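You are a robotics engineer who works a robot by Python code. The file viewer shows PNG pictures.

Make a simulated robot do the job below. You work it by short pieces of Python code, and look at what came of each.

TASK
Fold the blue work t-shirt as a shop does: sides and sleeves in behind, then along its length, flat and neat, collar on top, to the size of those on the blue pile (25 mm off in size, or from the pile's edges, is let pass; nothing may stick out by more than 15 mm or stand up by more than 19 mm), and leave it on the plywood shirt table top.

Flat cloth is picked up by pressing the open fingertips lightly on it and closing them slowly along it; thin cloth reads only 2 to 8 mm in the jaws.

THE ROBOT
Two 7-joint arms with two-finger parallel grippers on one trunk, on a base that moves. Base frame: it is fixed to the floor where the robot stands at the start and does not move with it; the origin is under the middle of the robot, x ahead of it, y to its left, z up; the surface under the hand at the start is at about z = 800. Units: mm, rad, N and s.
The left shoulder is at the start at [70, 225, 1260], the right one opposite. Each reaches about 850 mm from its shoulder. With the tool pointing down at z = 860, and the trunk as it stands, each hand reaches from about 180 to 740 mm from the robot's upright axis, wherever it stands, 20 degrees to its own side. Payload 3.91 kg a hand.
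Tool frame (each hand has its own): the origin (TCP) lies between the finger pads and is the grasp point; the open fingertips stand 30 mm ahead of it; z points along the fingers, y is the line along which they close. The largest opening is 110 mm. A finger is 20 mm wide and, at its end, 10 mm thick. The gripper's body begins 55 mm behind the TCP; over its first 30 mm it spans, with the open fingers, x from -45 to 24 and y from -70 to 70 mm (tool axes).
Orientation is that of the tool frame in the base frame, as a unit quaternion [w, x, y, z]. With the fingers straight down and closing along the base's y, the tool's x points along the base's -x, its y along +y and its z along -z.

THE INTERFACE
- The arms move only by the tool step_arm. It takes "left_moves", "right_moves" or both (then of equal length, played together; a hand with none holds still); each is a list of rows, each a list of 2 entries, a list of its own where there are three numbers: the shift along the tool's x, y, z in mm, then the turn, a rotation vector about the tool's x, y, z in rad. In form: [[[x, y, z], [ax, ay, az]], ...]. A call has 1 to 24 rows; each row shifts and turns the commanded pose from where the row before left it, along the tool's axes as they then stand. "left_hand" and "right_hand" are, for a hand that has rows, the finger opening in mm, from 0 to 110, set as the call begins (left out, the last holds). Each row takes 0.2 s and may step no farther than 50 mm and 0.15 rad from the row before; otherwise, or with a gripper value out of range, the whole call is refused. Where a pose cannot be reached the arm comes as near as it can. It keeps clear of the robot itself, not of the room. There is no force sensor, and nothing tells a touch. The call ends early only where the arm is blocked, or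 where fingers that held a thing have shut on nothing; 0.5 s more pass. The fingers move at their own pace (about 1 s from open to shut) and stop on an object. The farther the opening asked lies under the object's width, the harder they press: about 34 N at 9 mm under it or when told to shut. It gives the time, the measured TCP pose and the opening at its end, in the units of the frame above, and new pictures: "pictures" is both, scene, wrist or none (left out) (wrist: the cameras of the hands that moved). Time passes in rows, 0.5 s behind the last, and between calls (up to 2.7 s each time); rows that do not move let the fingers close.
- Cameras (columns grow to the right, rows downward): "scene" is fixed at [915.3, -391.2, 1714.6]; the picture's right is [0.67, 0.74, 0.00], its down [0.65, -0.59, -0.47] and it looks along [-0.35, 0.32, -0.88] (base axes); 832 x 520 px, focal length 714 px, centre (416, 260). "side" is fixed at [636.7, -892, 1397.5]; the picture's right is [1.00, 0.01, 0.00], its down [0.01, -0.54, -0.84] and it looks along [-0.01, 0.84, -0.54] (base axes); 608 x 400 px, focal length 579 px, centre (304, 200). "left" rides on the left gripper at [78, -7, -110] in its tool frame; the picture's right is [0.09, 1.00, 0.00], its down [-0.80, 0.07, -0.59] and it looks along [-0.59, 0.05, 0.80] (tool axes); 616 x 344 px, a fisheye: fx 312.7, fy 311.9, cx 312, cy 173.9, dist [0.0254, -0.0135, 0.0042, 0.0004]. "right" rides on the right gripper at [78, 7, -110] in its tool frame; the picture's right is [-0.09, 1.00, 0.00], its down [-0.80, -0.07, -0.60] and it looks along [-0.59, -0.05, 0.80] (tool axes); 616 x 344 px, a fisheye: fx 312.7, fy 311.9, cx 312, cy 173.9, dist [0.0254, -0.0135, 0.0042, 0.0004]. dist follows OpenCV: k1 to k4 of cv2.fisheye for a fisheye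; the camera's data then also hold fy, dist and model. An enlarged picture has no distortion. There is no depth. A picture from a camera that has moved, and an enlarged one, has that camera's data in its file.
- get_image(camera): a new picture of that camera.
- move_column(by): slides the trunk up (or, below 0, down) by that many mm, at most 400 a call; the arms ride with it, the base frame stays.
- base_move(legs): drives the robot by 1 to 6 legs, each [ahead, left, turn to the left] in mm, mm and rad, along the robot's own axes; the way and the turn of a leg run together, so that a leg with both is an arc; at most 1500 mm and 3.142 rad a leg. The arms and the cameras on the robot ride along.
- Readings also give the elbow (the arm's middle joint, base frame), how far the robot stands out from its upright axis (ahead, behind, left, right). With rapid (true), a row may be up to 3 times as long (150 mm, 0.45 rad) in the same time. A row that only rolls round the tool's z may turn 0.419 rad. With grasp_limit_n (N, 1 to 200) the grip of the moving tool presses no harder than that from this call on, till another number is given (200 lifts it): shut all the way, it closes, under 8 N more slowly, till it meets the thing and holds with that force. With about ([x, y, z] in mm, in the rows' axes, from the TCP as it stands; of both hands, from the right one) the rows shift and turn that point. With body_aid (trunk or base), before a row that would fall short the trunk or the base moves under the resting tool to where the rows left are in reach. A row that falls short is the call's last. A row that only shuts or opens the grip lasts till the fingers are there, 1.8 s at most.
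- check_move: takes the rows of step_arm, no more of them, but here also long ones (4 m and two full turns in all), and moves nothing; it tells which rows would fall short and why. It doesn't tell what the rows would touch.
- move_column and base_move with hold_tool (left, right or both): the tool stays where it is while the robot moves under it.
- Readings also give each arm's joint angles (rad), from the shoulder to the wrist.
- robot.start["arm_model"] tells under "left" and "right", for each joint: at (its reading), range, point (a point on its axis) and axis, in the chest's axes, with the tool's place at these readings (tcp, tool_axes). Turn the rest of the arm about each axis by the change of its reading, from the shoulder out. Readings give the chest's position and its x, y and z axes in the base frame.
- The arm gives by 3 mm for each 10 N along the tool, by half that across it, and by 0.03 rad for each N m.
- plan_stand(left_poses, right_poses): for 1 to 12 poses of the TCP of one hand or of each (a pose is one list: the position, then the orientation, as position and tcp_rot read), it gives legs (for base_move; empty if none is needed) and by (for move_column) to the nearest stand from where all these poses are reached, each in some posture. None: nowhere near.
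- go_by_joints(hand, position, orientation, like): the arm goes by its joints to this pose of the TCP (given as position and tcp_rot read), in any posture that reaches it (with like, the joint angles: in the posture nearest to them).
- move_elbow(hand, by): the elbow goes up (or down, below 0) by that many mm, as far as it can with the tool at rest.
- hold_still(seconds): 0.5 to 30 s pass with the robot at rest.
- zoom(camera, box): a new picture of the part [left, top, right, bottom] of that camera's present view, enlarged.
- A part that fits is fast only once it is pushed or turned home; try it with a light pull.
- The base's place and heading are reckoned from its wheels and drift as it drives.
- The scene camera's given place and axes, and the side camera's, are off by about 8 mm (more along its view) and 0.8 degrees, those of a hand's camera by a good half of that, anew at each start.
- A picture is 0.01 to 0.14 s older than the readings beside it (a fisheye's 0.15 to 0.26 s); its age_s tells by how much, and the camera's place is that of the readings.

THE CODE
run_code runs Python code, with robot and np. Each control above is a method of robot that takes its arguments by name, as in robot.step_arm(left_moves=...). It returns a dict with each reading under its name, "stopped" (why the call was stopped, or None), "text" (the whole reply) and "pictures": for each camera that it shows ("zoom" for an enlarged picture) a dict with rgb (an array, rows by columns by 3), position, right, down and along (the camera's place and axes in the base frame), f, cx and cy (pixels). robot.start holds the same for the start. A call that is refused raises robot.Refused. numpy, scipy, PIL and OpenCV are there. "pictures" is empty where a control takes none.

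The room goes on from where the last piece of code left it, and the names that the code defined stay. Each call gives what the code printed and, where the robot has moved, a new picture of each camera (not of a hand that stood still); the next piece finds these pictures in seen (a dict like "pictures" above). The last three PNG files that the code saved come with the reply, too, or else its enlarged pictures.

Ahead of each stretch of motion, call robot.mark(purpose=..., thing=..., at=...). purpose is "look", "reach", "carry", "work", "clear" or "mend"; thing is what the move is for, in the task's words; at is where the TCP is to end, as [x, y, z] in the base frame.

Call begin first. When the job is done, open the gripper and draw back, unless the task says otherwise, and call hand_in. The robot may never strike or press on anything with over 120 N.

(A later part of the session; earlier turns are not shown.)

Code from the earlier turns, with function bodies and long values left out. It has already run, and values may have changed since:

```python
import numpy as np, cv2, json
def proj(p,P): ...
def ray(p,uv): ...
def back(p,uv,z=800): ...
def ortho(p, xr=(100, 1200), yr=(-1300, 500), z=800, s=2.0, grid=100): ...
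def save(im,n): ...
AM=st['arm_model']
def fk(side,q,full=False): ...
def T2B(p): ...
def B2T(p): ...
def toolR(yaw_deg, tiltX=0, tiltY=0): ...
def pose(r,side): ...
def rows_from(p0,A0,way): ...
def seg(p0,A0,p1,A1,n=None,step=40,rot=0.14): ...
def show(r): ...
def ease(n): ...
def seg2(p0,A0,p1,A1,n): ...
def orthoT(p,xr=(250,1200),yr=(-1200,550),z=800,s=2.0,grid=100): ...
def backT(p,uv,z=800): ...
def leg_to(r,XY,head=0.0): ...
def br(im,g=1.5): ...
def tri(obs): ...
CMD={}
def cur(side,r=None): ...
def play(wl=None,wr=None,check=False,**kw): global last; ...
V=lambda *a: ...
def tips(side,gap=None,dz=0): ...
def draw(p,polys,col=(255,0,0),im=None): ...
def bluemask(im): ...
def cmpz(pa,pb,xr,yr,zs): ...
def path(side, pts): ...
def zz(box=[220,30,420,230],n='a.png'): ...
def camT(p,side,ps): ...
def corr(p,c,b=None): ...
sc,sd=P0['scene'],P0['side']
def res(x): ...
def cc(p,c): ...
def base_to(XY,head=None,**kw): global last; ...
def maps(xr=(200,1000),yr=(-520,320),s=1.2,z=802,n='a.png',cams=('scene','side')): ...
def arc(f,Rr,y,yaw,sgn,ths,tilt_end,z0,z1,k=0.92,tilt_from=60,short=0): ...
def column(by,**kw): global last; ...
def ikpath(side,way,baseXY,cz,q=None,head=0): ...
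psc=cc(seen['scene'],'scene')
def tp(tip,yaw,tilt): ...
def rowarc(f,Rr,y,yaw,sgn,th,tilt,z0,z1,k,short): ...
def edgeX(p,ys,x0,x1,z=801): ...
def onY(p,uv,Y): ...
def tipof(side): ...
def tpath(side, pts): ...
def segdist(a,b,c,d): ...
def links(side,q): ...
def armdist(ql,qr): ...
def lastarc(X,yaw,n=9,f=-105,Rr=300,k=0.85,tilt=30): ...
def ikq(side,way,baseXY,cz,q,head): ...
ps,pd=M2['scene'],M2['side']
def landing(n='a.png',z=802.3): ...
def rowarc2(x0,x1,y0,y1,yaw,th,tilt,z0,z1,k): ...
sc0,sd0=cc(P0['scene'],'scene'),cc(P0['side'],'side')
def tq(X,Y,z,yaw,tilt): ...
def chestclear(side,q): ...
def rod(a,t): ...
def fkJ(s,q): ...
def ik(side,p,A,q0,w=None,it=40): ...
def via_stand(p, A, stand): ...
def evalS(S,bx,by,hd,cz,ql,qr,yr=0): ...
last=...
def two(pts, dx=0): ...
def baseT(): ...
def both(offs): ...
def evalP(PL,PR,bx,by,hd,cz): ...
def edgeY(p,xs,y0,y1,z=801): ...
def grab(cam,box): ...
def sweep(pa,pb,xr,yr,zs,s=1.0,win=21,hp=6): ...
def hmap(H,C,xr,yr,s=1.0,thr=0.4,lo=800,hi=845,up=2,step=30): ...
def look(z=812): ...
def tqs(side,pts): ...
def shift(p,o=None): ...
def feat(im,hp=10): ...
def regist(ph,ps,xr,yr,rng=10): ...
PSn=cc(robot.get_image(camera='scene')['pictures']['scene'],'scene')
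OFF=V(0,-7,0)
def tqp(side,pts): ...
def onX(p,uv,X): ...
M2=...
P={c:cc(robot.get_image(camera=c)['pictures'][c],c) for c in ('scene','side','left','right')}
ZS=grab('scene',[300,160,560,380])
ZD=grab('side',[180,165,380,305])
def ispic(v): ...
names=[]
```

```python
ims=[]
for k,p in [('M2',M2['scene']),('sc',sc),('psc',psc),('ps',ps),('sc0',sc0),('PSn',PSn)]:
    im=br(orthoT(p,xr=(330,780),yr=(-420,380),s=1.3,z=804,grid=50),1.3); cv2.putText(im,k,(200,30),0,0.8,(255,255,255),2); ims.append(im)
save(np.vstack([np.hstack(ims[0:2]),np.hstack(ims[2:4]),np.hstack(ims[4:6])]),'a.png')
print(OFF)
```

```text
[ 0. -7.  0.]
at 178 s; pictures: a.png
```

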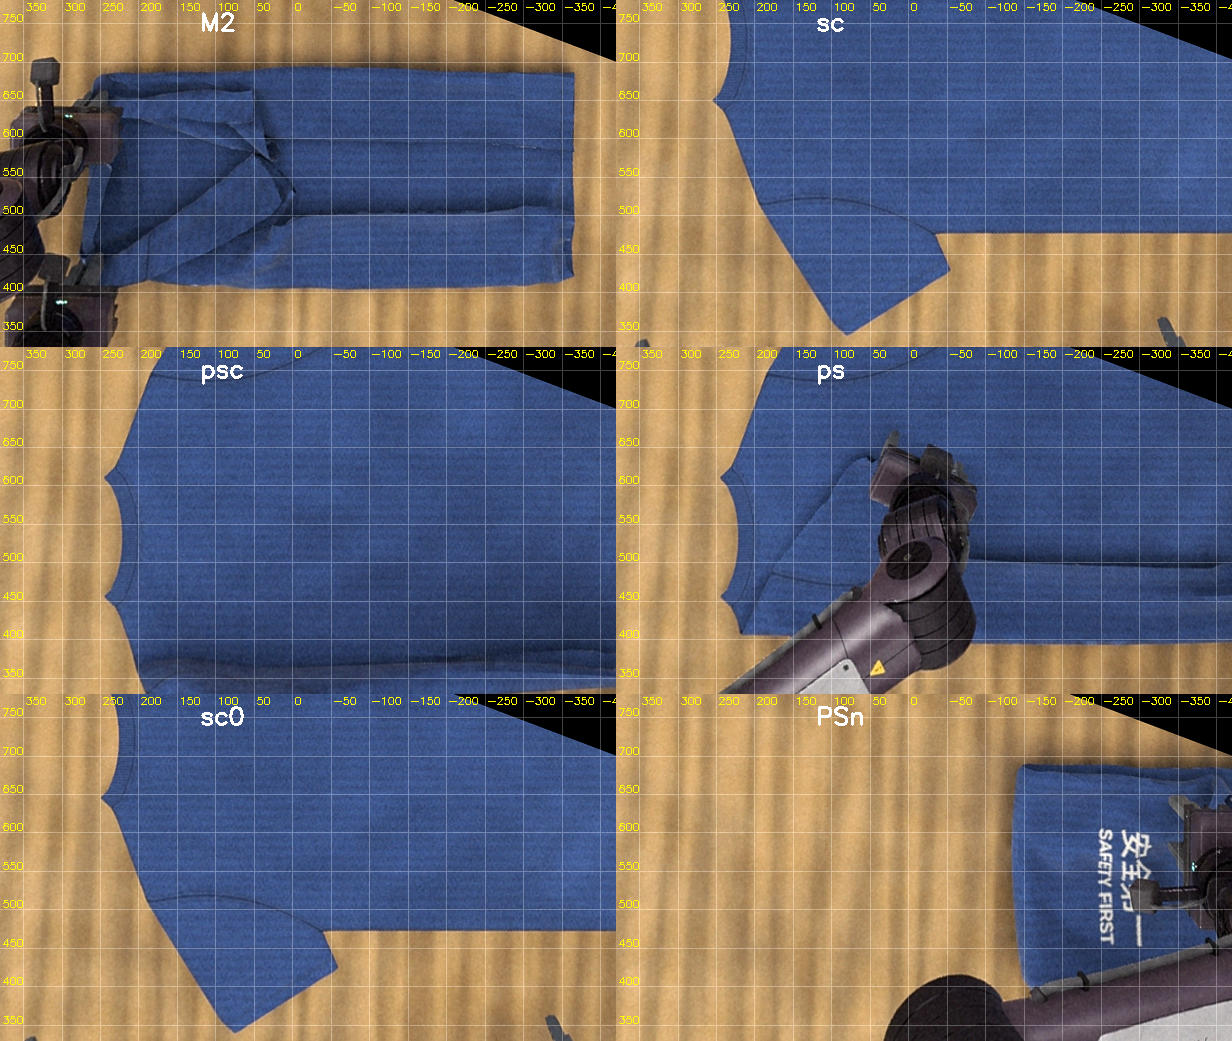

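```python
ZS=grab('scene',[345,245,475,365]); ZD=grab('side',[200,225,340,295])
save(br(ZS['rgb'],1.8),'a.png'); save(cv2.resize(br(ZD['rgb'],1.8),None,fx=1.5,fy=1.5,interpolation=cv2.INTER_CUBIC),'b.png')
xr=(400,720); yr=(-30,300)
a=grab('scene',[300,160,560,380]); b=grab('side',[180,165,380,305])
H,C=sweep(a,b,xr,yr,np.arange(798,852,1.0),win=15)
save(np.hstack([hmap(H,C,xr,yr,thr=0.35,step=20),cv2.resize(br(orthoT(a,xr,yr,815,1.0,50),1.6),None,fx=2,fy=2)]),'c.png')
```

```text
at 178 s; pictures: a.png, b.png, c.png
```

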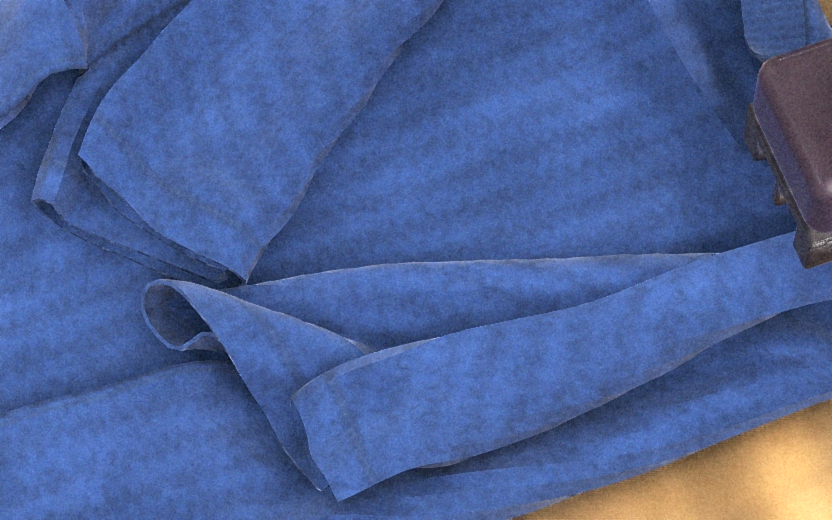

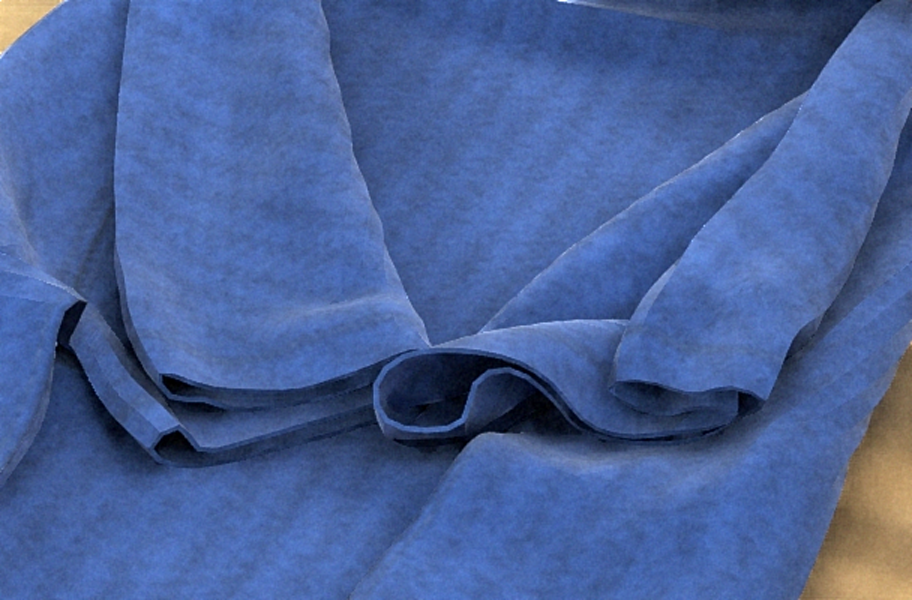

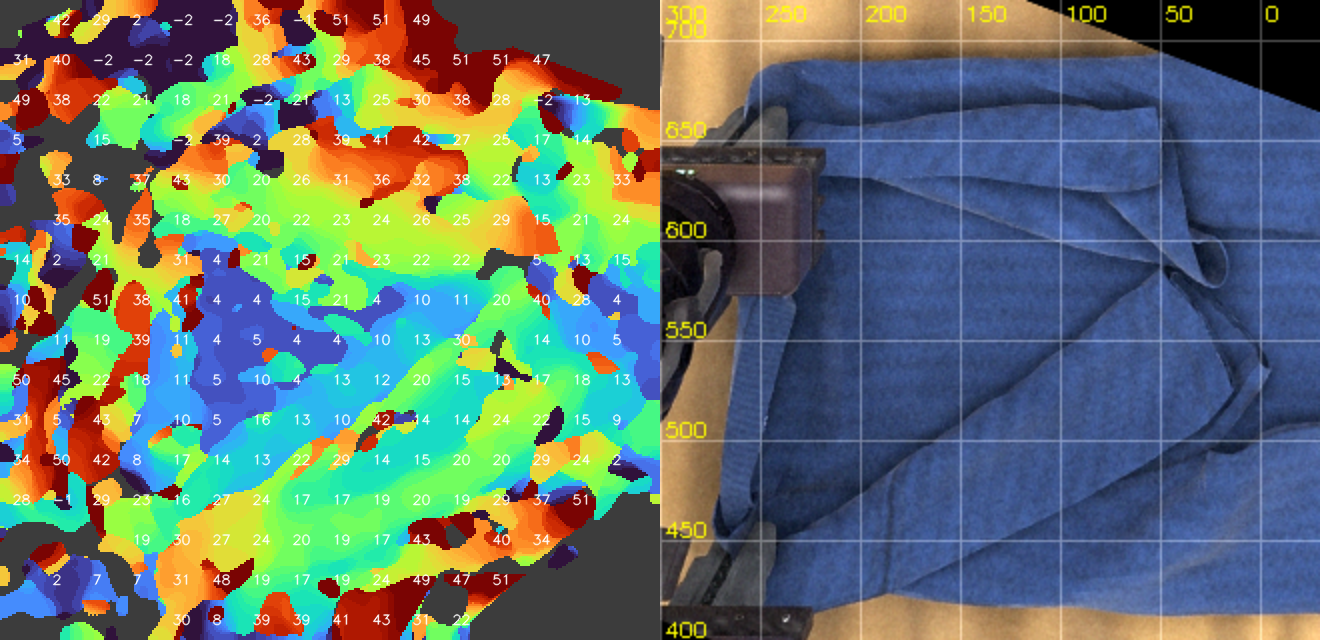

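```python
ZL=grab('left',[290,50,616,330]); ZR=grab('right',[280,0,616,220])
save(np.hstack([br(ZL['rgb'],1.6),br(ZR['rgb'],1.6)]),'a.png')
ZD2=grab('side',[252,250,352,295]); ZD3=grab('side',[280,185,380,250])
save(np.vstack([cv2.resize(br(z['rgb'],2.0),None,fx=1.6,fy=1.6,interpolation=cv2.INTER_CUBIC) for z in (ZD3,ZD2)]),'b.png')
ZS2=grab('scene',[400,280,545,370]); save(br(ZS2['rgb'],2.0),'c.png')
```

```text
at 178 s; pictures: a.png, b.png, c.png
```

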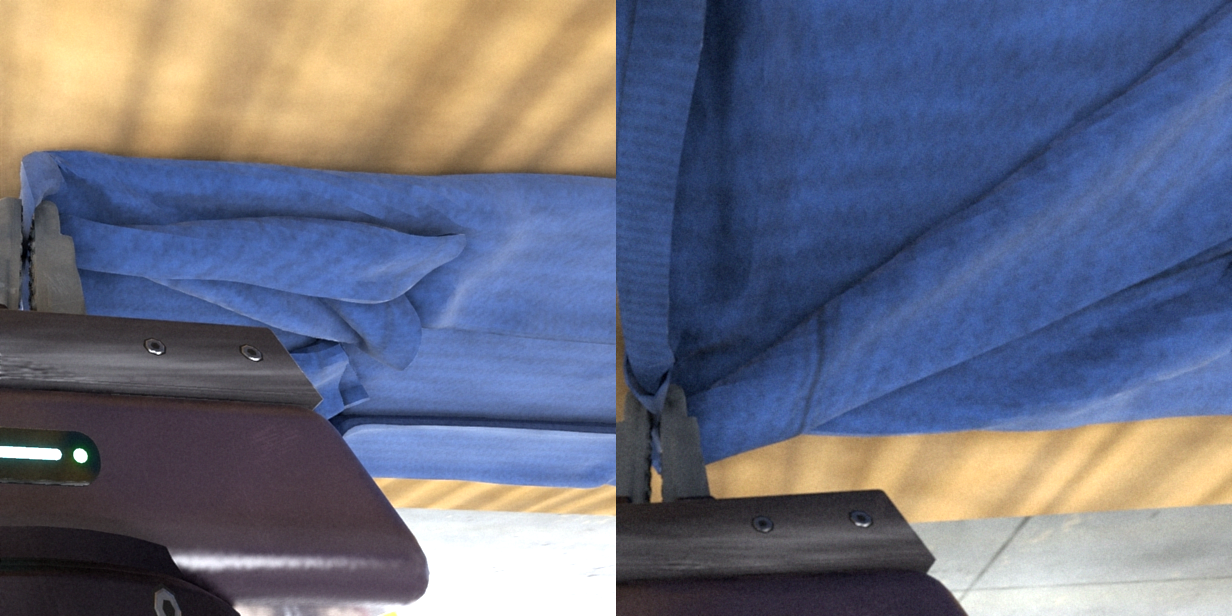

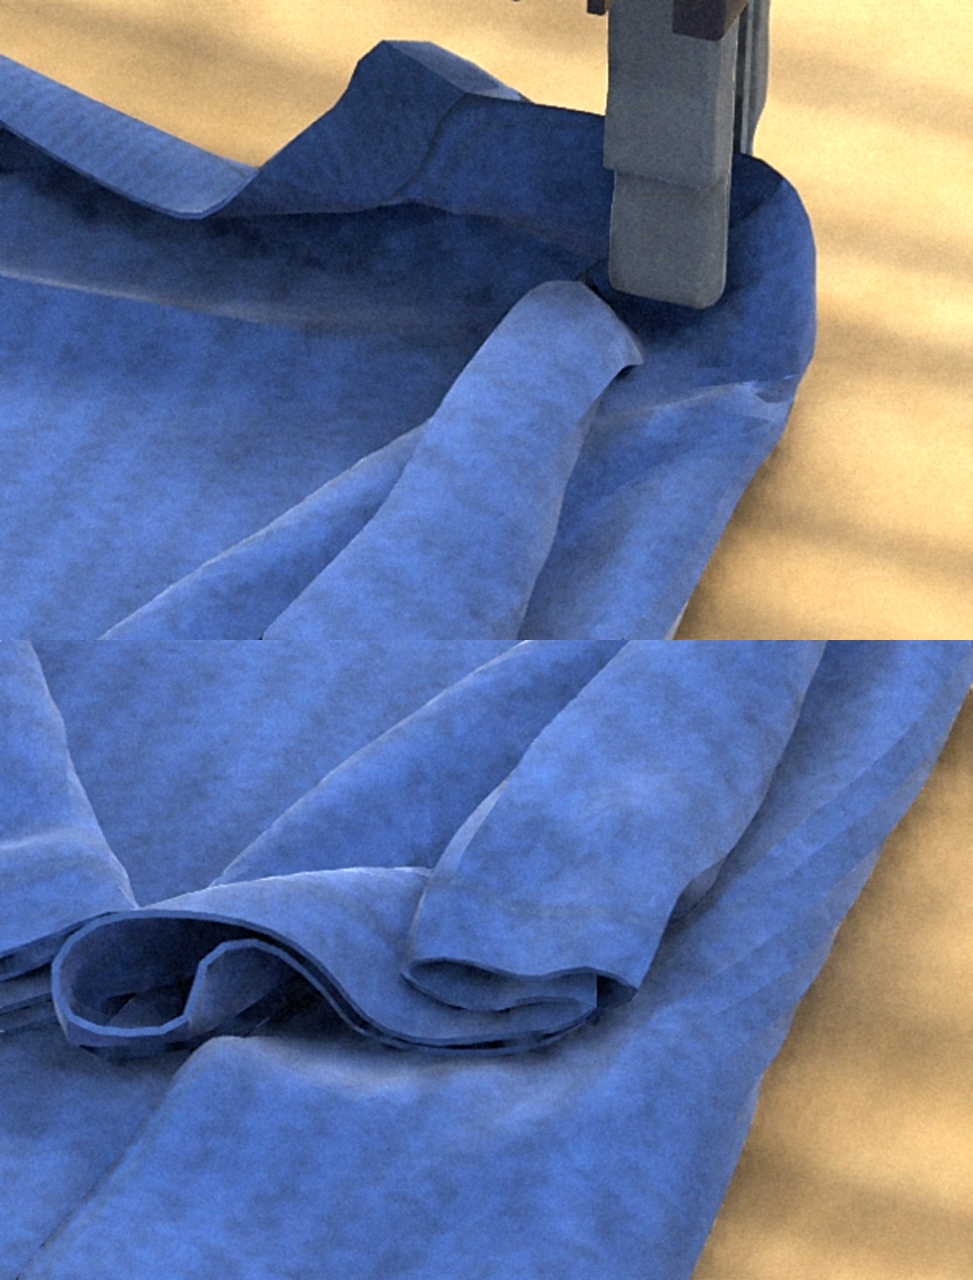

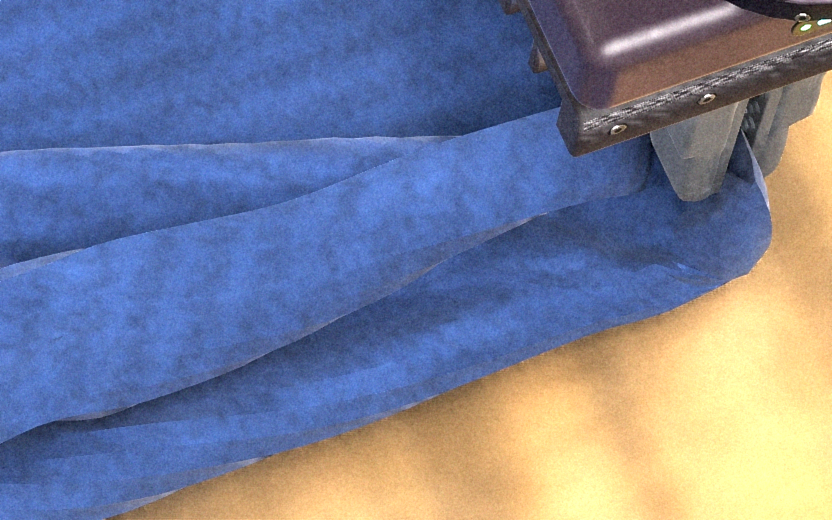

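```python
pts={'near tip':((80,155),(162,378)),'armpit':((85,68),(85,302)),'low corner':((35,200),(152,447)),'V cuff':((246,281),(428,348)),'far tip':((337,499),(766,400)),'far inner':((293,397),(612,388))}
for k,(a_,b_) in pts.items(): print(k,tri([(ZS,np.array(a_,float)),(ZD,np.array(b_,float)/1.5)]))
for s in('left','right'): print(s,np.round(AM[s]['range'],2).tolist(),last[s+'_joint angles'])
xr=(400,600); yr=(-30,200)
a=grab('scene',[300,170,470,320]); b=grab('side',[185,200,305,290])
H,C=sweep(a,b,xr,yr,np.arange(800,836,0.5),s=0.5,win=30,hp=8)
save(np.hstack([hmap(H,C,xr,yr,thr=0.3,step=20,up=2,hi=835)[:,:],cv2.resize(br(orthoT(a,xr,yr,820,0.5,25),1.7),None,fx=2,fy=2)]),'c.png')
```

```text
near tip (array([528. ,  14.4, 819.2]), array([0.1, 0.1]))
armpit (array([502.1,  25.1, 827.1]), array([0.3, 0.3]))
low corner (array([535.2,  -3.8, 813.9]), array([0.3, 0.3]))
V cuff (array([584.8,  50.1, 816.5]), array([3., 3.]))
far tip (array([669.8,  51.6, 825.7]), array([0.6, 0.6]))
far inner (array([630.7,  50.9, 818.4]), array([0.6, 0.6]))
left [[-1.15, 2.97], [-0.4, 2.57], [-2.57, 2.57], [0.03, 2.51], [-1.47, 1.47], [-2.01, 2.01], [-3.0, 3.0]] [1.768, 0.607, -2.183, 1.583, -1.066, 0.152, -0.243]
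right [[-1.15, 2.97], [-0.4, 2.57], [-2.57, 2.57], [0.03, 2.51], [-1.47, 1.47], [-2.01, 2.01], [-3.0, 3.0]] [1.747, -0.318, -2.026, 1.587, -1.058, 0.157, -0.026]
at 178 s; pictures: c.png
```

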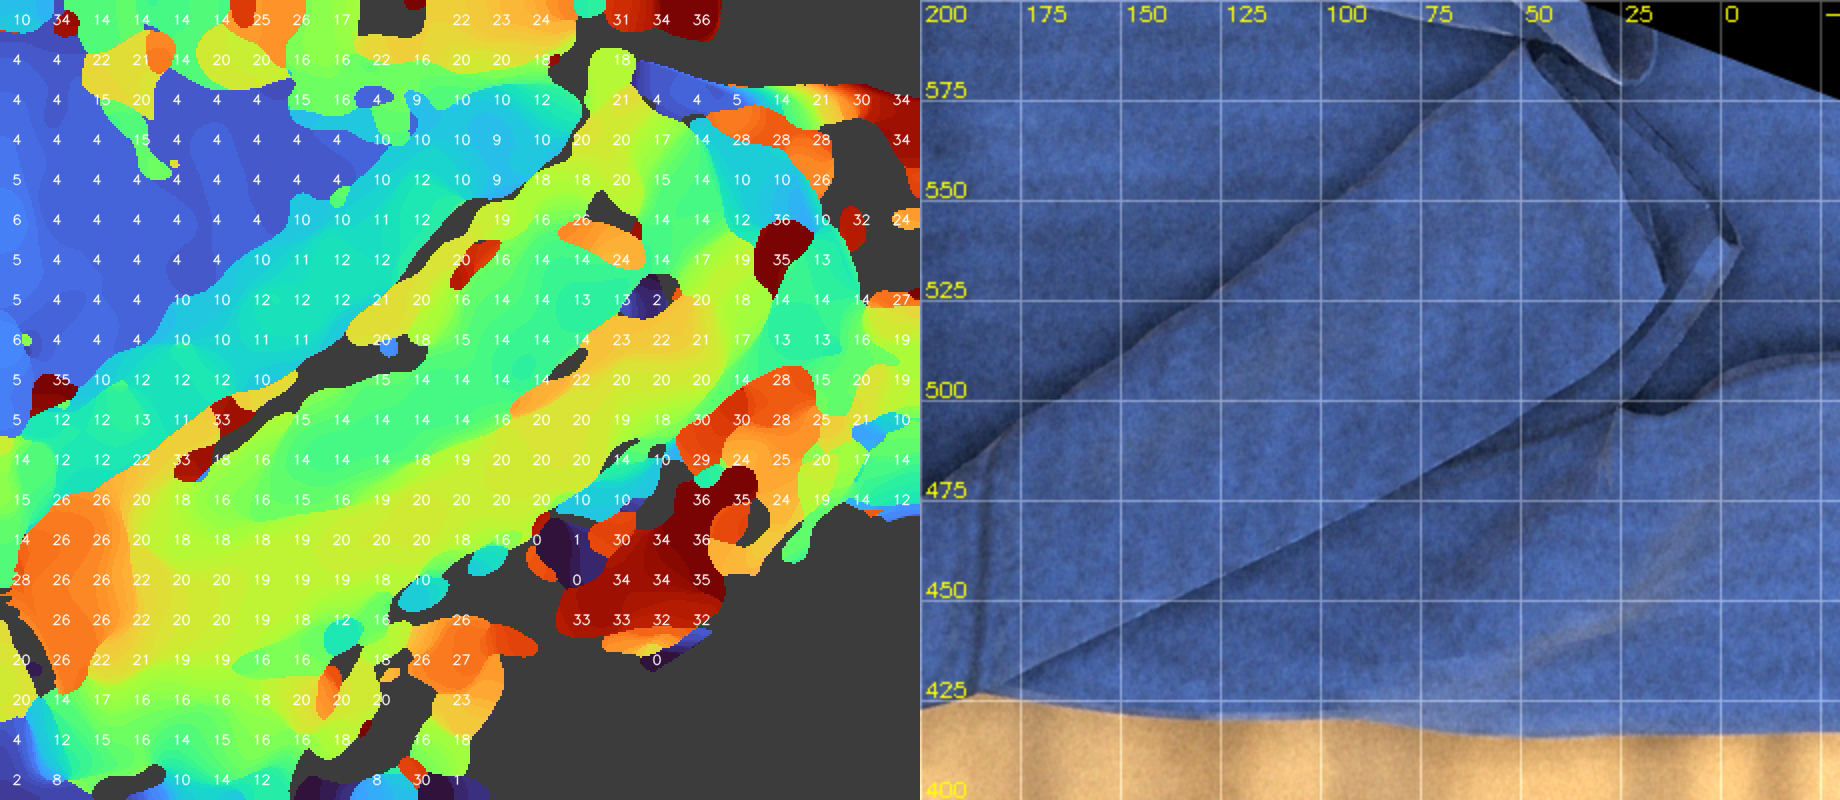

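```python
xr=(560,720); yr=(0,260)
a=grab('scene',[370,270,545,380]); b=grab('side',[250,195,370,295])
H,C=sweep(a,b,xr,yr,np.arange(800,846,0.5),s=0.5,win=30,hp=8)
save(np.vstack([hmap(H,C,xr,yr,thr=0.3,step=20,up=2,hi=845)[:,:],cv2.resize(br(orthoT(a,xr,yr,826,0.5,25),1.7),None,fx=2,fy=2)]),'c.png')
def path(p0A0,pts):
    p,A=p0A0; w=[]
    for X,Y,z,yaw,n in pts:
        p1,A1=tq(X,Y,z,yaw,0); w+=seg(p,A,p1,A1,n); p,A=p1,A1
    return w
for yl0,yl1 in((-90,-146),(90,34)):
  for yr0,yr1 in((-62,-34),(118,146)):
    PL=path(CMD['left'],[(653,262,870,0,2),(657,75,870,yl0,12),(657,75,818,yl0,2),(770,90,880,yl0,4),(770,90,880,yl0,4),(770,90,880,yl0,4),(680,130,960,yl0,4),(480,175,820,yl1,8)])
    PR=path(CMD['right'],[(446,268,870,0,2),(503,62,870,yr0,12),(503,62,811,yr0,2),(503,62,811,yr0,4),(590,185,820,yr1,4),(400,150,900,yr1,4),(300,0,950,yr1,4),(300,0,950,yr1,8)])
    for b in((98.3,241.6,-20.5,1211),(150,150,-20.5,1211),(150,100,-10,1211),(150,100,0,1211)):
        print(yl0,yr0,b,evalP(PL,PR,*b))
```

```text
-90 -62 (98.3, 241.6, -20.5, 1211) (23, 18, 81, 141)
-90 -62 (150, 150, -20.5, 1211) (0, 44, 114, 71)
-90 -62 (150, 100, -10, 1211) (0, 48, 114, 51)
-90 -62 (150, 100, 0, 1211) (0, 73, 80, 58)
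-90 118 (98.3, 241.6, -20.5, 1211) (23, 25, 103, 71)
-90 118 (150, 150, -20.5, 1211) (0, 44, 119, 0)
-90 118 (150, 100, -10, 1211) (0, 48, 118, 0)
-90 118 (150, 100, 0, 1211) (0, 73, 82, 0)
90 -62 (98.3, 241.6, -20.5, 1211) (23, 18, 81, 141)
90 -62 (150, 150, -20.5, 1211) (0, 44, 114, 71)
90 -62 (150, 100, -10, 1211) (0, 48, 106, 51)
90 -62 (150, 100, 0, 1211) (0, 73, 51, 58)
90 118 (98.3, 241.6, -20.5, 1211) (23, 25, 103, 71)
90 118 (150, 150, -20.5, 1211) (0, 44, 119, 0)
90 118 (150, 100, -10, 1211) (0, 48, 116, 0)
90 118 (150, 100, 0, 1211) (0, 73, 51, 0)
at 178 s; pictures: c.png
```

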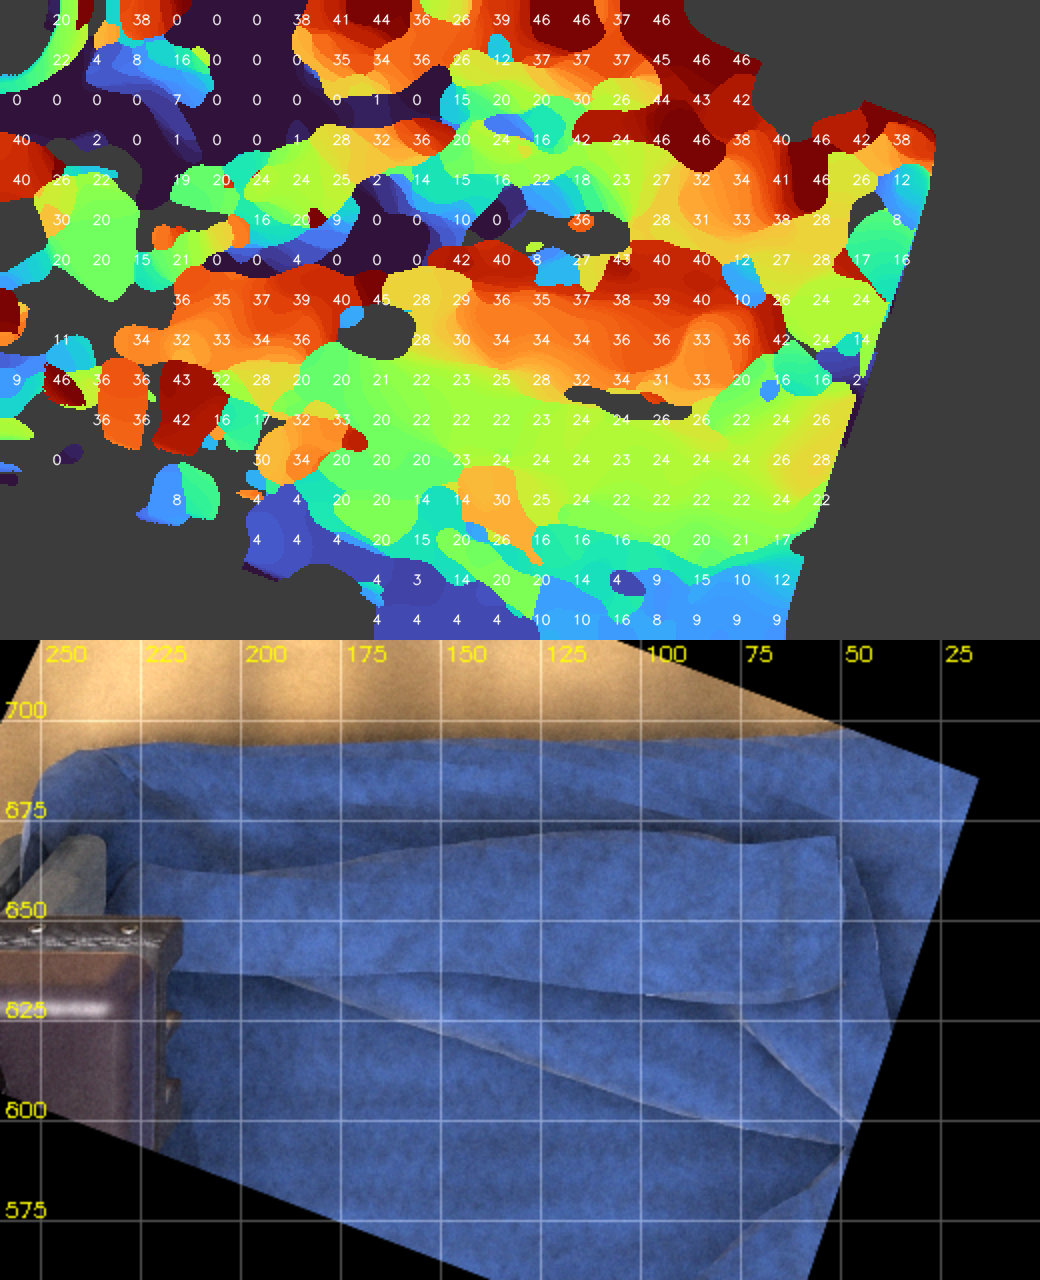

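```python
def detail(PL,PR,bx,by,hd,cz,every=1,ql=None,qr=None):
    ql=np.array(last['left_joint angles']) if ql is None else ql; qr=np.array(last['right_joint angles']) if qr is None else qr
    QL,EL=ikq('left',PL,(bx,by),cz,ql,hd); QR,ER=ikq('right',PR,(bx,by),cz,qr,hd)
    for i in range(0,len(PL),every):
        print(i,(PL[i][0]).round(0),EL[i],(PR[i][0]).round(0),ER[i],int(armdist(QL[i],QR[i])),int(chestclear('left',QL[i])),int(chestclear('right',QR[i])),QL[i].round(1),QR[i].round(1))
    return QL,QR
PL=path(CMD['left'],[(653,262,870,0,2),(658,80,870,-90,12),(658,80,823,-90,2),(745,105,890,-90,4),(745,105,890,-90,4),(745,105,890,-90,4),(680,130,960,-100,4),(480,175,820,-146,8)])
PR=path(CMD['right'],[(446,268,870,0,2),(503,62,870,-62,12),(503,62,811,-62,2),(503,62,811,-62,4),(590,185,820,-34,4),(480,100,900,-20,4),(440,-60,900,0,4),(440,-80,900,0,8)])
_=detail(PL,PR,98.3,241.6,-20.5,1211,2)
print(evalP([CMD['left']],[CMD['right']],98.3,241.6,-20.5,1211))
```

```text
0 [653. 258. 875.] 0 [446. 264. 875.] 0 122 308 174 [ 1.8  0.6 -2.2  1.6 -1.1  0.2 -0.3] [ 1.8 -0.3 -2.   1.6 -1.1  0.2 -0. ]
2 [653. 247. 900.] 0 [451. 251. 900.] 0 118 304 181 [ 1.9  0.6 -2.2  1.6 -1.1  0.2 -0.4] [ 1.8 -0.2 -1.9  1.6 -1.1  0.2  0.1]
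4 [654. 216. 900.] 0 [460. 216. 900.] 0 114 294 203 [ 1.9  0.5 -2.2  1.5 -1.1  0.3 -0.6] [ 1.8 -0.1 -1.9  1.7 -1.1  0.2  0.2]
6 [655. 186. 900.] 0 [470. 182. 900.] 0 116 282 225 [ 1.9  0.4 -2.2  1.5 -1.1  0.3 -0.8] [ 1.8 -0.  -1.9  1.7 -1.2  0.2  0.3]
8 [656. 156. 900.] 0 [479. 148. 900.] 0 123 270 238 [ 1.9  0.3 -2.2  1.4 -1.   0.4 -1. ] [ 1.8  0.1 -2.   1.7 -1.2  0.2  0.4]
10 [657. 126. 900.] 0 [489. 114. 900.] 0 130 258 246 [ 1.9  0.2 -2.3  1.3 -1.   0.5 -1.2] [ 1.8  0.1 -2.   1.7 -1.2  0.2  0.5]
12 [658.  95. 900.] 0 [498.  79. 900.] 0 123 246 255 [ 1.9  0.  -2.3  1.2 -1.   0.5 -1.4] [ 1.8  0.2 -2.   1.7 -1.2  0.2  0.5]
14 [658.  80. 876.] 0 [503.  62. 870.] 0 115 243 261 [ 1.8 -0.  -2.4  1.1 -0.9  0.6 -1.6] [ 1.7  0.2 -2.   1.7 -1.2  0.1  0.6]
16 [680.  86. 870.] 0 [503.  62. 841.] 0 135 243 263 [ 1.8 -0.  -2.4  1.  -0.9  0.6 -1.6] [ 1.7  0.2 -2.   1.6 -1.1  0.1  0.6]
18 [723.  99. 903.] 0 [503.  62. 841.] 0 169 240 263 [ 1.8 -0.1 -2.5  0.9 -0.9  0.8 -1.7] [ 1.7  0.2 -2.   1.6 -1.1  0.1  0.6]
20 [745. 105. 920.] 0 [525.  93. 843.] 0 152 239 258 [ 1.8 -0.1 -2.5  0.7 -0.9  0.8 -1.8] [ 1.7  0.1 -2.   1.5 -1.1  0.1  0.5]
22 [745. 105. 920.] 0 [568. 154. 848.] 0 109 239 233 [ 1.8 -0.1 -2.5  0.7 -0.9  0.8 -1.8] [ 1.7 -0.2 -2.1  1.2 -1.1  0.3  0.2]
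24 [745. 105. 920.] 0 [562. 164. 870.] 0 94 239 231 [ 1.8 -0.1 -2.5  0.7 -0.9  0.8 -1.8] [ 1.7 -0.2 -2.1  1.3 -1.1  0.3  0.1]
26 [745. 105. 920.] 0 [508. 121. 910.] 0 129 239 243 [ 1.8 -0.1 -2.5  0.7 -0.9  0.8 -1.8] [ 1.8  0.1 -2.   1.7 -1.1  0.2  0.1]
28 [729. 111. 938.] 0 [470.  60. 930.] 0 173 240 241 [ 1.9 -0.  -2.5  0.9 -1.   0.8 -1.8] [ 1.9  0.3 -2.   1.9 -1.1  0.2 -0.1]
30 [696. 124. 972.] 0 [450. -20. 930.] 0 170 239 251 [ 2.   0.1 -2.4  1.2 -1.   0.7 -1.8] [ 2.   0.5 -2.2  2.  -1.1  0.2 -0.4]
32 [655. 136. 972.] 0 [440. -62. 930.] 0 163 242 261 [ 2.1  0.2 -2.3  1.4 -1.   0.6 -1.8] [ 2.1  0.6 -2.2  2.  -1.1  0.2 -0.6]
34 [605. 147. 938.] 0 [440. -68. 930.] 0 144 249 263 [ 2.1  0.2 -2.3  1.6 -0.9  0.5 -1.9] [ 2.1  0.7 -2.2  2.  -1.1  0.2 -0.7]
36 [555. 158. 902.] 0 [440. -72. 930.] 0 167 249 265 [ 2.1  0.2 -2.4  1.8 -0.8  0.3 -2. ] [ 2.1  0.7 -2.2  2.  -1.1  0.2 -0.7]
38 [505. 169. 868.] 0 [440. -78. 930.] 0 192 238 267 [ 2.   0.2 -2.4  1.9 -0.8  0.2 -2. ] [ 2.1  0.7 -2.3  2.  -1.1  0.2 -0.7]
(0, 0, 122, 177)
at 178 s; pictures: none, as the robot has not moved
```

```python
def keyposes():
    L=[(658,80,870,-90),(658,80,823,-90),(740,105,910,-90),(740,105,910,-90),(740,105,910,-90),(740,105,910,-90),(680,130,960,-100),(480,175,820,-146)]
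    Rr=[(503,62,870,-62),(503,62,811,-62),(503,62,811,-62),(550,120,875,-48),(595,188,820,-34),(585,180,865,-34),(450,-60,900,0),(450,-80,900,0)]
    return [tq(*k,0) for k in L],[tq(*k,0) for k in Rr]
KL,KR=keyposes()
res=[]
for bx in(98,125,150):
  for by in(242,180,120,60):
    for hd in(-30,-20,-10,0):
      for cz in(1211,1260):
        res.append((bx,by,hd,cz)+evalP(KL,KR,bx,by,hd,cz))
res=[r for r in res if r[4]<2 and r[5]<2]
for r in sorted(res,key=lambda r:-r[6])[:25]: print(r)
print([r for r in res if r[:3]==(98,242,-20)])
```

```text
(98, 242, -20, 1260, 0, 0, 82, 214)
(125, 242, -20, 1211, 0, 0, 82, 186)
(125, 242, -20, 1260, 0, 0, 82, 208)
(125, 180, -20, 1211, 0, 0, 82, 166)
(125, 180, -10, 1211, 0, 0, 82, 170)
(125, 180, -10, 1260, 0, 0, 82, 193)
(125, 120, -10, 1211, 0, 0, 82, 160)
(125, 120, -10, 1260, 0, 0, 82, 185)
(125, 60, 0, 1260, 0, 0, 82, 189)
(150, 242, -30, 1211, 0, 0, 82, 163)
(150, 242, -30, 1260, 0, 1, 82, 186)
(150, 242, -20, 1211, 0, 0, 82, 164)
(150, 242, -20, 1260, 0, 0, 82, 188)
(150, 180, -20, 1211, 0, 0, 82, 145)
(150, 180, -20, 1260, 0, 0, 82, 171)
(150, 180, -10, 1211, 0, 0, 82, 147)
(150, 180, -10, 1260, 0, 0, 82, 173)
(150, 120, -10, 1211, 0, 0, 82, 138)
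(150, 120, -10, 1260, 0, 0, 82, 165)
(150, 60, 0, 1211, 0, 0, 82, 143)
(150, 60, 0, 1260, 0, 0, 82, 169)
(150, 120, 0, 1260, 0, 0, 81, 169)
(125, 60, 0, 1211, 0, 0, 79, 166)
(150, 242, -10, 1260, 0, 0, 77, 182)
(150, 120, 0, 1211, 0, 0, 77, 143)
[(98, 242, -20, 1211, 0, 0, 76, 210), (98, 242, -20, 1260, 0, 0, 82, 214)]
at 178 s; pictures: none, as the robot has not moved
```

```python
for yr0,yr1 in((118,146),(-62,-34),(-62,-50)):
  for Lp in((740,105,910),(745,70,890),(740,80,930)):
    L=[(658,80,870,-90),(658,80,823,-90)]+[Lp+(-90,)]*4+[(680,130,960,-100),(480,175,820,-146)]
    Rr=[(503,62,870,yr0),(503,62,811,yr0),(503,62,811,yr0),(550,120,875,(yr0+yr1)/2),(595,188,820,yr1),(585,180,865,yr1),(450,-60,900,yr1/2),(450,-80,900,0)]
    PL=path(CMD['left'],[k+(3,) for k in L]); PR=path(CMD['right'],[k+(3,) for k in Rr])
    print(yr0,yr1,Lp,[evalP(PL,PR,*b) for b in((98.3,241.6,-20.5,1211),(98.3,241.6,-20.5,1260),(125,130,-15,1211))])
```

```text
118 146 (740, 105, 910) [(0, 0, 90, 194), (0, 4, 92, 209), (0, 10, 100, 157)]
118 146 (745, 70, 890) [(8, 0, 49, 194), (184, 4, 28, 182), (0, 10, 86, 157)]
118 146 (740, 80, 930) [(0, 0, 76, 194), (0, 4, 79, 209), (0, 10, 101, 157)]
-62 -34 (740, 105, 910) [(0, 0, 80, 210), (0, 0, 82, 212), (0, 5, 83, 157)]
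-62 -34 (745, 70, 890) [(8, 0, 42, 210), (184, 0, 25, 182), (0, 5, 79, 157)]
-62 -34 (740, 80, 930) [(0, 0, 72, 210), (0, 0, 77, 212), (0, 5, 95, 157)]
-62 -50 (740, 105, 910) [(0, 0, 78, 210), (0, 0, 85, 213), (0, 5, 92, 157)]
-62 -50 (745, 70, 890) [(8, 0, 41, 210), (184, 0, 24, 182), (0, 5, 79, 157)]
-62 -50 (740, 80, 930) [(0, 0, 71, 210), (0, 0, 77, 213), (0, 5, 101, 157)]
at 178 s; pictures: none, as the robot has not moved
```

```python
S0L=tq(653,260,811,0,0); S0R=tq(446,266,811,0,0)
pl1=tq(653,258,868,0,0); pr1=tq(446,264,868,0,0)
WL=[S0L]+seg(*S0L,*pl1,2)+seg2(*pl1,*tq(503,67,858,-62,0),14)
WR=[S0R]+seg(*S0R,*pr1,2)+seg2(*pr1,*tq(410,-170,900,0,0),14)
_=detail(WL,WR,98.3,241.6,-20.5,1211,1)
print(max(np.linalg.norm(r[0]) for r in rows_from(*S0R,WR)),max(np.linalg.norm(r[1]) for r in rows_from(*S0L,WL)))
L=[(503,67,811,-62),(550,120,875,-48),(600,190,820,-34),(600,190,865,-34),(658,80,870,-90),(658,80,823,-90),(720,110,920,-90),(680,130,960,-100),(480,175,820,-146)]
PL=path(WL[-1],[k+(2,) for k in L]); print(evalP(WL+PL,WR+[WR[-1]]*len(PL),98.3,241.6,-20.5,1211))
```

```text
0 [653. 260. 841.] 0 [446. 266. 841.] 0 122 310 176 [ 1.7  0.6 -2.2  1.5 -1.   0.2 -0.3] [ 1.7 -0.3 -2.1  1.5 -1.   0.2 -0. ]
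1 [653. 259. 870.] 0 [446. 265. 870.] 0 122 309 174 [ 1.8  0.6 -2.2  1.6 -1.1  0.2 -0.3] [ 1.8 -0.3 -2.   1.6 -1.1  0.2 -0. ]
2 [653. 258. 898.] 0 [446. 264. 898.] 0 122 307 171 [ 1.9  0.6 -2.2  1.6 -1.1  0.2 -0.2] [ 1.8 -0.3 -1.9  1.6 -1.1  0.2 -0. ]
3 [647. 250. 898.] 0 [444. 245. 899.] 0 117 304 177 [ 1.9  0.6 -2.2  1.6 -1.1  0.2 -0.3] [ 1.8 -0.2 -1.9  1.7 -1.1  0.2 -0. ]
4 [638. 239. 897.] 0 [442. 221. 901.] 0 112 300 185 [ 1.9  0.6 -2.2  1.6 -1.1  0.2 -0.3] [ 1.8 -0.2 -2.   1.8 -1.1  0.2 -0. ]
5 [628. 226. 896.] 0 [440. 192. 903.] 0 108 296 194 [ 1.9  0.6 -2.1  1.7 -1.1  0.2 -0.3] [ 1.9 -0.1 -2.   1.8 -1.1  0.2 -0.1]
6 [617. 212. 896.] 0 [437. 159. 906.] 0 108 291 203 [ 1.9  0.5 -2.1  1.7 -1.1  0.2 -0.3] [ 1.9  0.  -2.   1.9 -1.1  0.2 -0.1]
7 [604. 196. 895.] 0 [434. 123. 908.] 0 112 286 214 [ 1.8  0.5 -2.1  1.7 -1.1  0.2 -0.4] [ 1.9  0.1 -2.   2.  -1.1  0.2 -0.2]
8 [591. 179. 894.] 0 [431.  86. 911.] 0 120 280 222 [ 1.8  0.4 -2.1  1.7 -1.1  0.2 -0.4] [ 1.9  0.3 -2.1  2.  -1.1  0.2 -0.2]
9 [578. 162. 893.] 0 [428.  47. 914.] 0 132 275 227 [ 1.8  0.4 -2.1  1.7 -1.1  0.2 -0.5] [ 2.   0.4 -2.1  2.1 -1.1  0.2 -0.3]
10 [565. 146. 892.] 0 [425.   8. 917.] 0 143 269 233 [ 1.8  0.3 -2.1  1.7 -1.1  0.2 -0.5] [ 2.   0.5 -2.2  2.1 -1.1  0.2 -0.4]
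11 [552. 129. 891.] 0 [422. -29. 920.] 0 149 264 242 [ 1.8  0.3 -2.1  1.7 -1.1  0.2 -0.6] [ 2.   0.6 -2.2  2.1 -1.1  0.2 -0.5]
12 [539. 113. 890.] 0 [419. -65. 922.] 0 152 260 254 [ 1.8  0.2 -2.1  1.7 -1.1  0.2 -0.6] [ 2.1  0.7 -2.3  2.1 -1.1  0.2 -0.6]
13 [528.  99. 890.] 0 [416. -98. 925.] 0 156 256 267 [ 1.8  0.2 -2.1  1.7 -1.1  0.2 -0.6] [ 2.1  0.8 -2.3  2.1 -1.1  0.2 -0.7]
14 [518.  86. 889.] 0 [ 414. -127.  927.] 0 162 252 279 [ 1.8  0.1 -2.1  1.6 -1.1  0.2 -0.7] [ 2.1  0.8 -2.4  2.  -1.1  0.2 -0.8]
15 [509.  75. 888.] 0 [ 412. -151.  929.] 0 168 250 289 [ 1.8  0.1 -2.1  1.6 -1.1  0.2 -0.7] [ 2.2  0.9 -2.4  2.  -1.1  0.2 -0.9]
16 [503.  67. 888.] 0 [ 410. -170.  930.] 0 174 247 297 [ 1.8  0.1 -2.1  1.6 -1.1  0.2 -0.7] [ 2.2  0.9 -2.4  2.  -1.1  0.2 -1. ]
38.828779144823976 0.09622208791607227
(0, 0, 108, 171)
at 178 s; pictures: none, as the robot has not moved
```

```python
robot.mark(purpose='mend',thing='blue work t-shirt: set the shoulders down',at=T2B(S0L[0]).tolist())
play(seg(*CMD['left'],*S0L,1),seg(*CMD['right'],*S0R,1))
robot.mark(purpose='clear',thing='blue work t-shirt',at=T2B(WL[2][0]).tolist())
play(WL[:3],WR[:3],left_hand=20,right_hand=20)
a=grab('scene',[300,160,560,380]); b=grab('side',[180,165,380,305])
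save(br(a['rgb'],1.6),'a.png'); save(br(b['rgb'],1.6),'b.png')
```

```text
t 178.6 stopped None
left T [652.9 261.  842.7] yaw -0.1 z [-0.001 -0.004 -1.   ] gap 4.0 q [1.751, 0.618, -2.194, 1.578, -1.047, 0.141, -0.258] elb [ 537.  488. 1246.]
right T [447.  265.2 842.4] yaw 0.0 z [ 0.001 -0.004 -1.   ] gap 4.4 q [1.703, -0.337, -2.026, 1.55, -1.077, 0.133, -0.042] elb [ 385.   17. 1240.]
base T [ 98.3 241.6] head -20.48 chest z 1211.8 stands [610.0, 260.0, 470.0, 290.0]
left meas-cmd [-0.1  1.   1.7] [-0.25  0.07 -0.08]
right meas-cmd [ 1.  -0.8  1.4] [-0.23 -0.04  0.03]
t 180.8 stopped None
left T [653.  258.6 897.8] yaw -0.2 z [-0.004 -0.003 -1.   ] gap 20.0 q [1.857, 0.651, -2.143, 1.641, -1.155, 0.197, -0.244] elb [ 531.  499. 1271.]
right T [446.6 263.  898.3] yaw 0.0 z [-0.001 -0.004 -1.   ] gap 19.6 q [1.806, -0.281, -1.906, 1.632, -1.161, 0.201, -0.017] elb [ 381.    4. 1272.]
base T [ 98.3 241.6] head -20.48 chest z 1211.6 stands [610.0, 260.0, 480.0, 290.0]
left meas-cmd [-0.   0.6 -0.2] [-0.16  0.2  -0.21]
right meas-cmd [ 0.6 -1.   0.3] [-0.25  0.07  0.03]
at 181 s; pictures: scene, right, left, side, a.png, b.png
```

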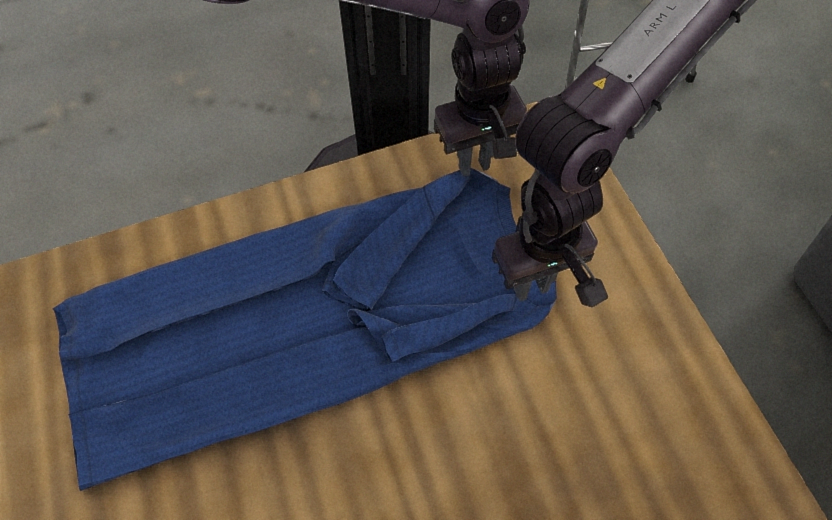

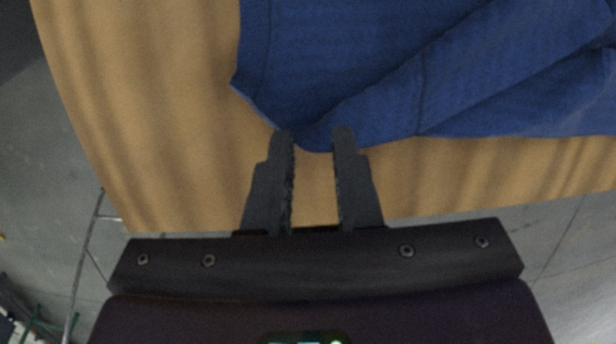

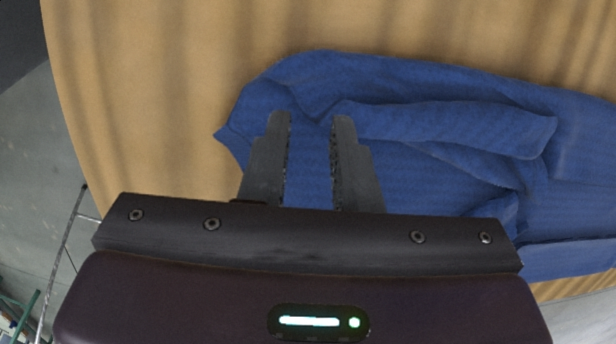

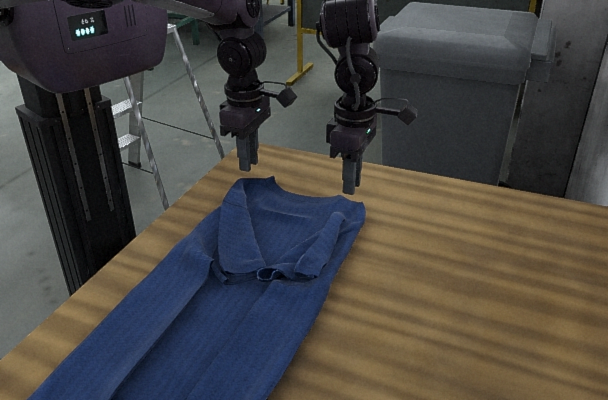

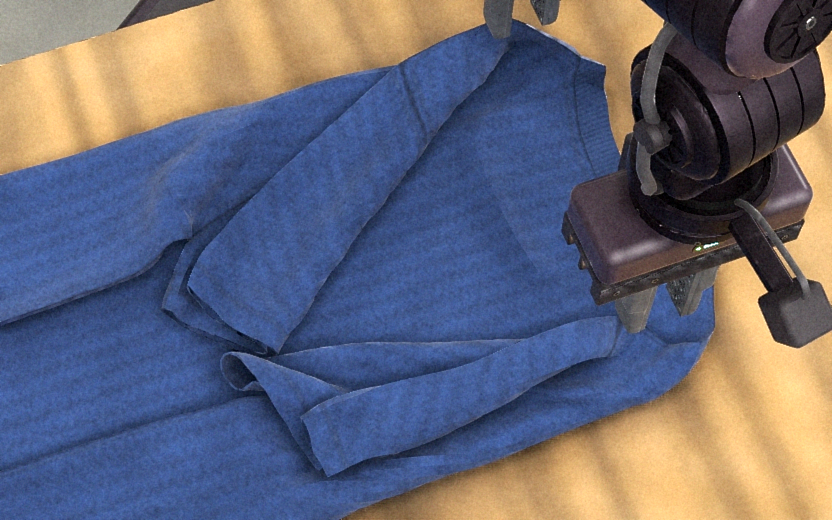

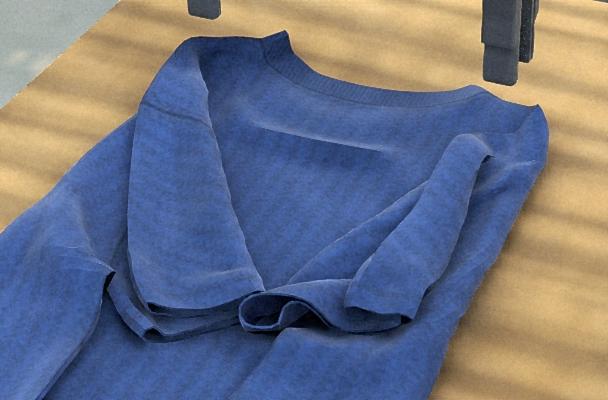

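```python
robot.mark(purpose='mend',thing='near sleeve of the blue work t-shirt',at=T2B(tq(503,67,811,-62,0)[0]).tolist())
play(WL[3:],WR[3:],left_hand=34,right_hand=42)
p=grab('left',[190,0,430,240])
dz=last['left_position'][2]-30-818
save(draw(p,tips('left',dz=dz),(0,255,0),draw(p,tips('left'),im=br(p['rgb'],1.7))),'a.png')
pl=cc(robot.get_image(camera='left')['pictures']['left'],'left'); ps=grab('scene',[300,160,560,380])
xr=(420,620); yr=(-30,170)
save(np.hstack([br(orthoT(q,xr,yr,818,0.33,25),1.7) for q in (p,ps)]),'b.png')
```

```text
t 184.8 stopped None
left T [503.3  67.9 887.1] yaw -62.0 z [ 0.001 -0.003 -1.   ] gap 34.0 q [1.833, 0.079, -2.072, 1.642, -1.073, 0.223, -0.737] elb [ 521.  330. 1280.]
right T [ 412.2 -170.5  929.7] yaw 0.0 z [-0.002 -0.002 -1.   ] gap 41.6 q [2.087, 0.955, -2.274, 1.972, -1.213, 0.159, -0.99] elb [ 160. -274. 1292.]
base T [ 98.3 241.6] head -20.48 chest z 1210.9 stands [540.0, 260.0, 290.0, 540.0]
left meas-cmd [ 0.3  0.9 -0.9] [-0.15 -0.07 -0.  ]
right meas-cmd [ 2.2 -0.5 -0.3] [-0.13  0.09  0.03]
at 185 s; pictures: scene, right, left, side, a.png, b.png
```

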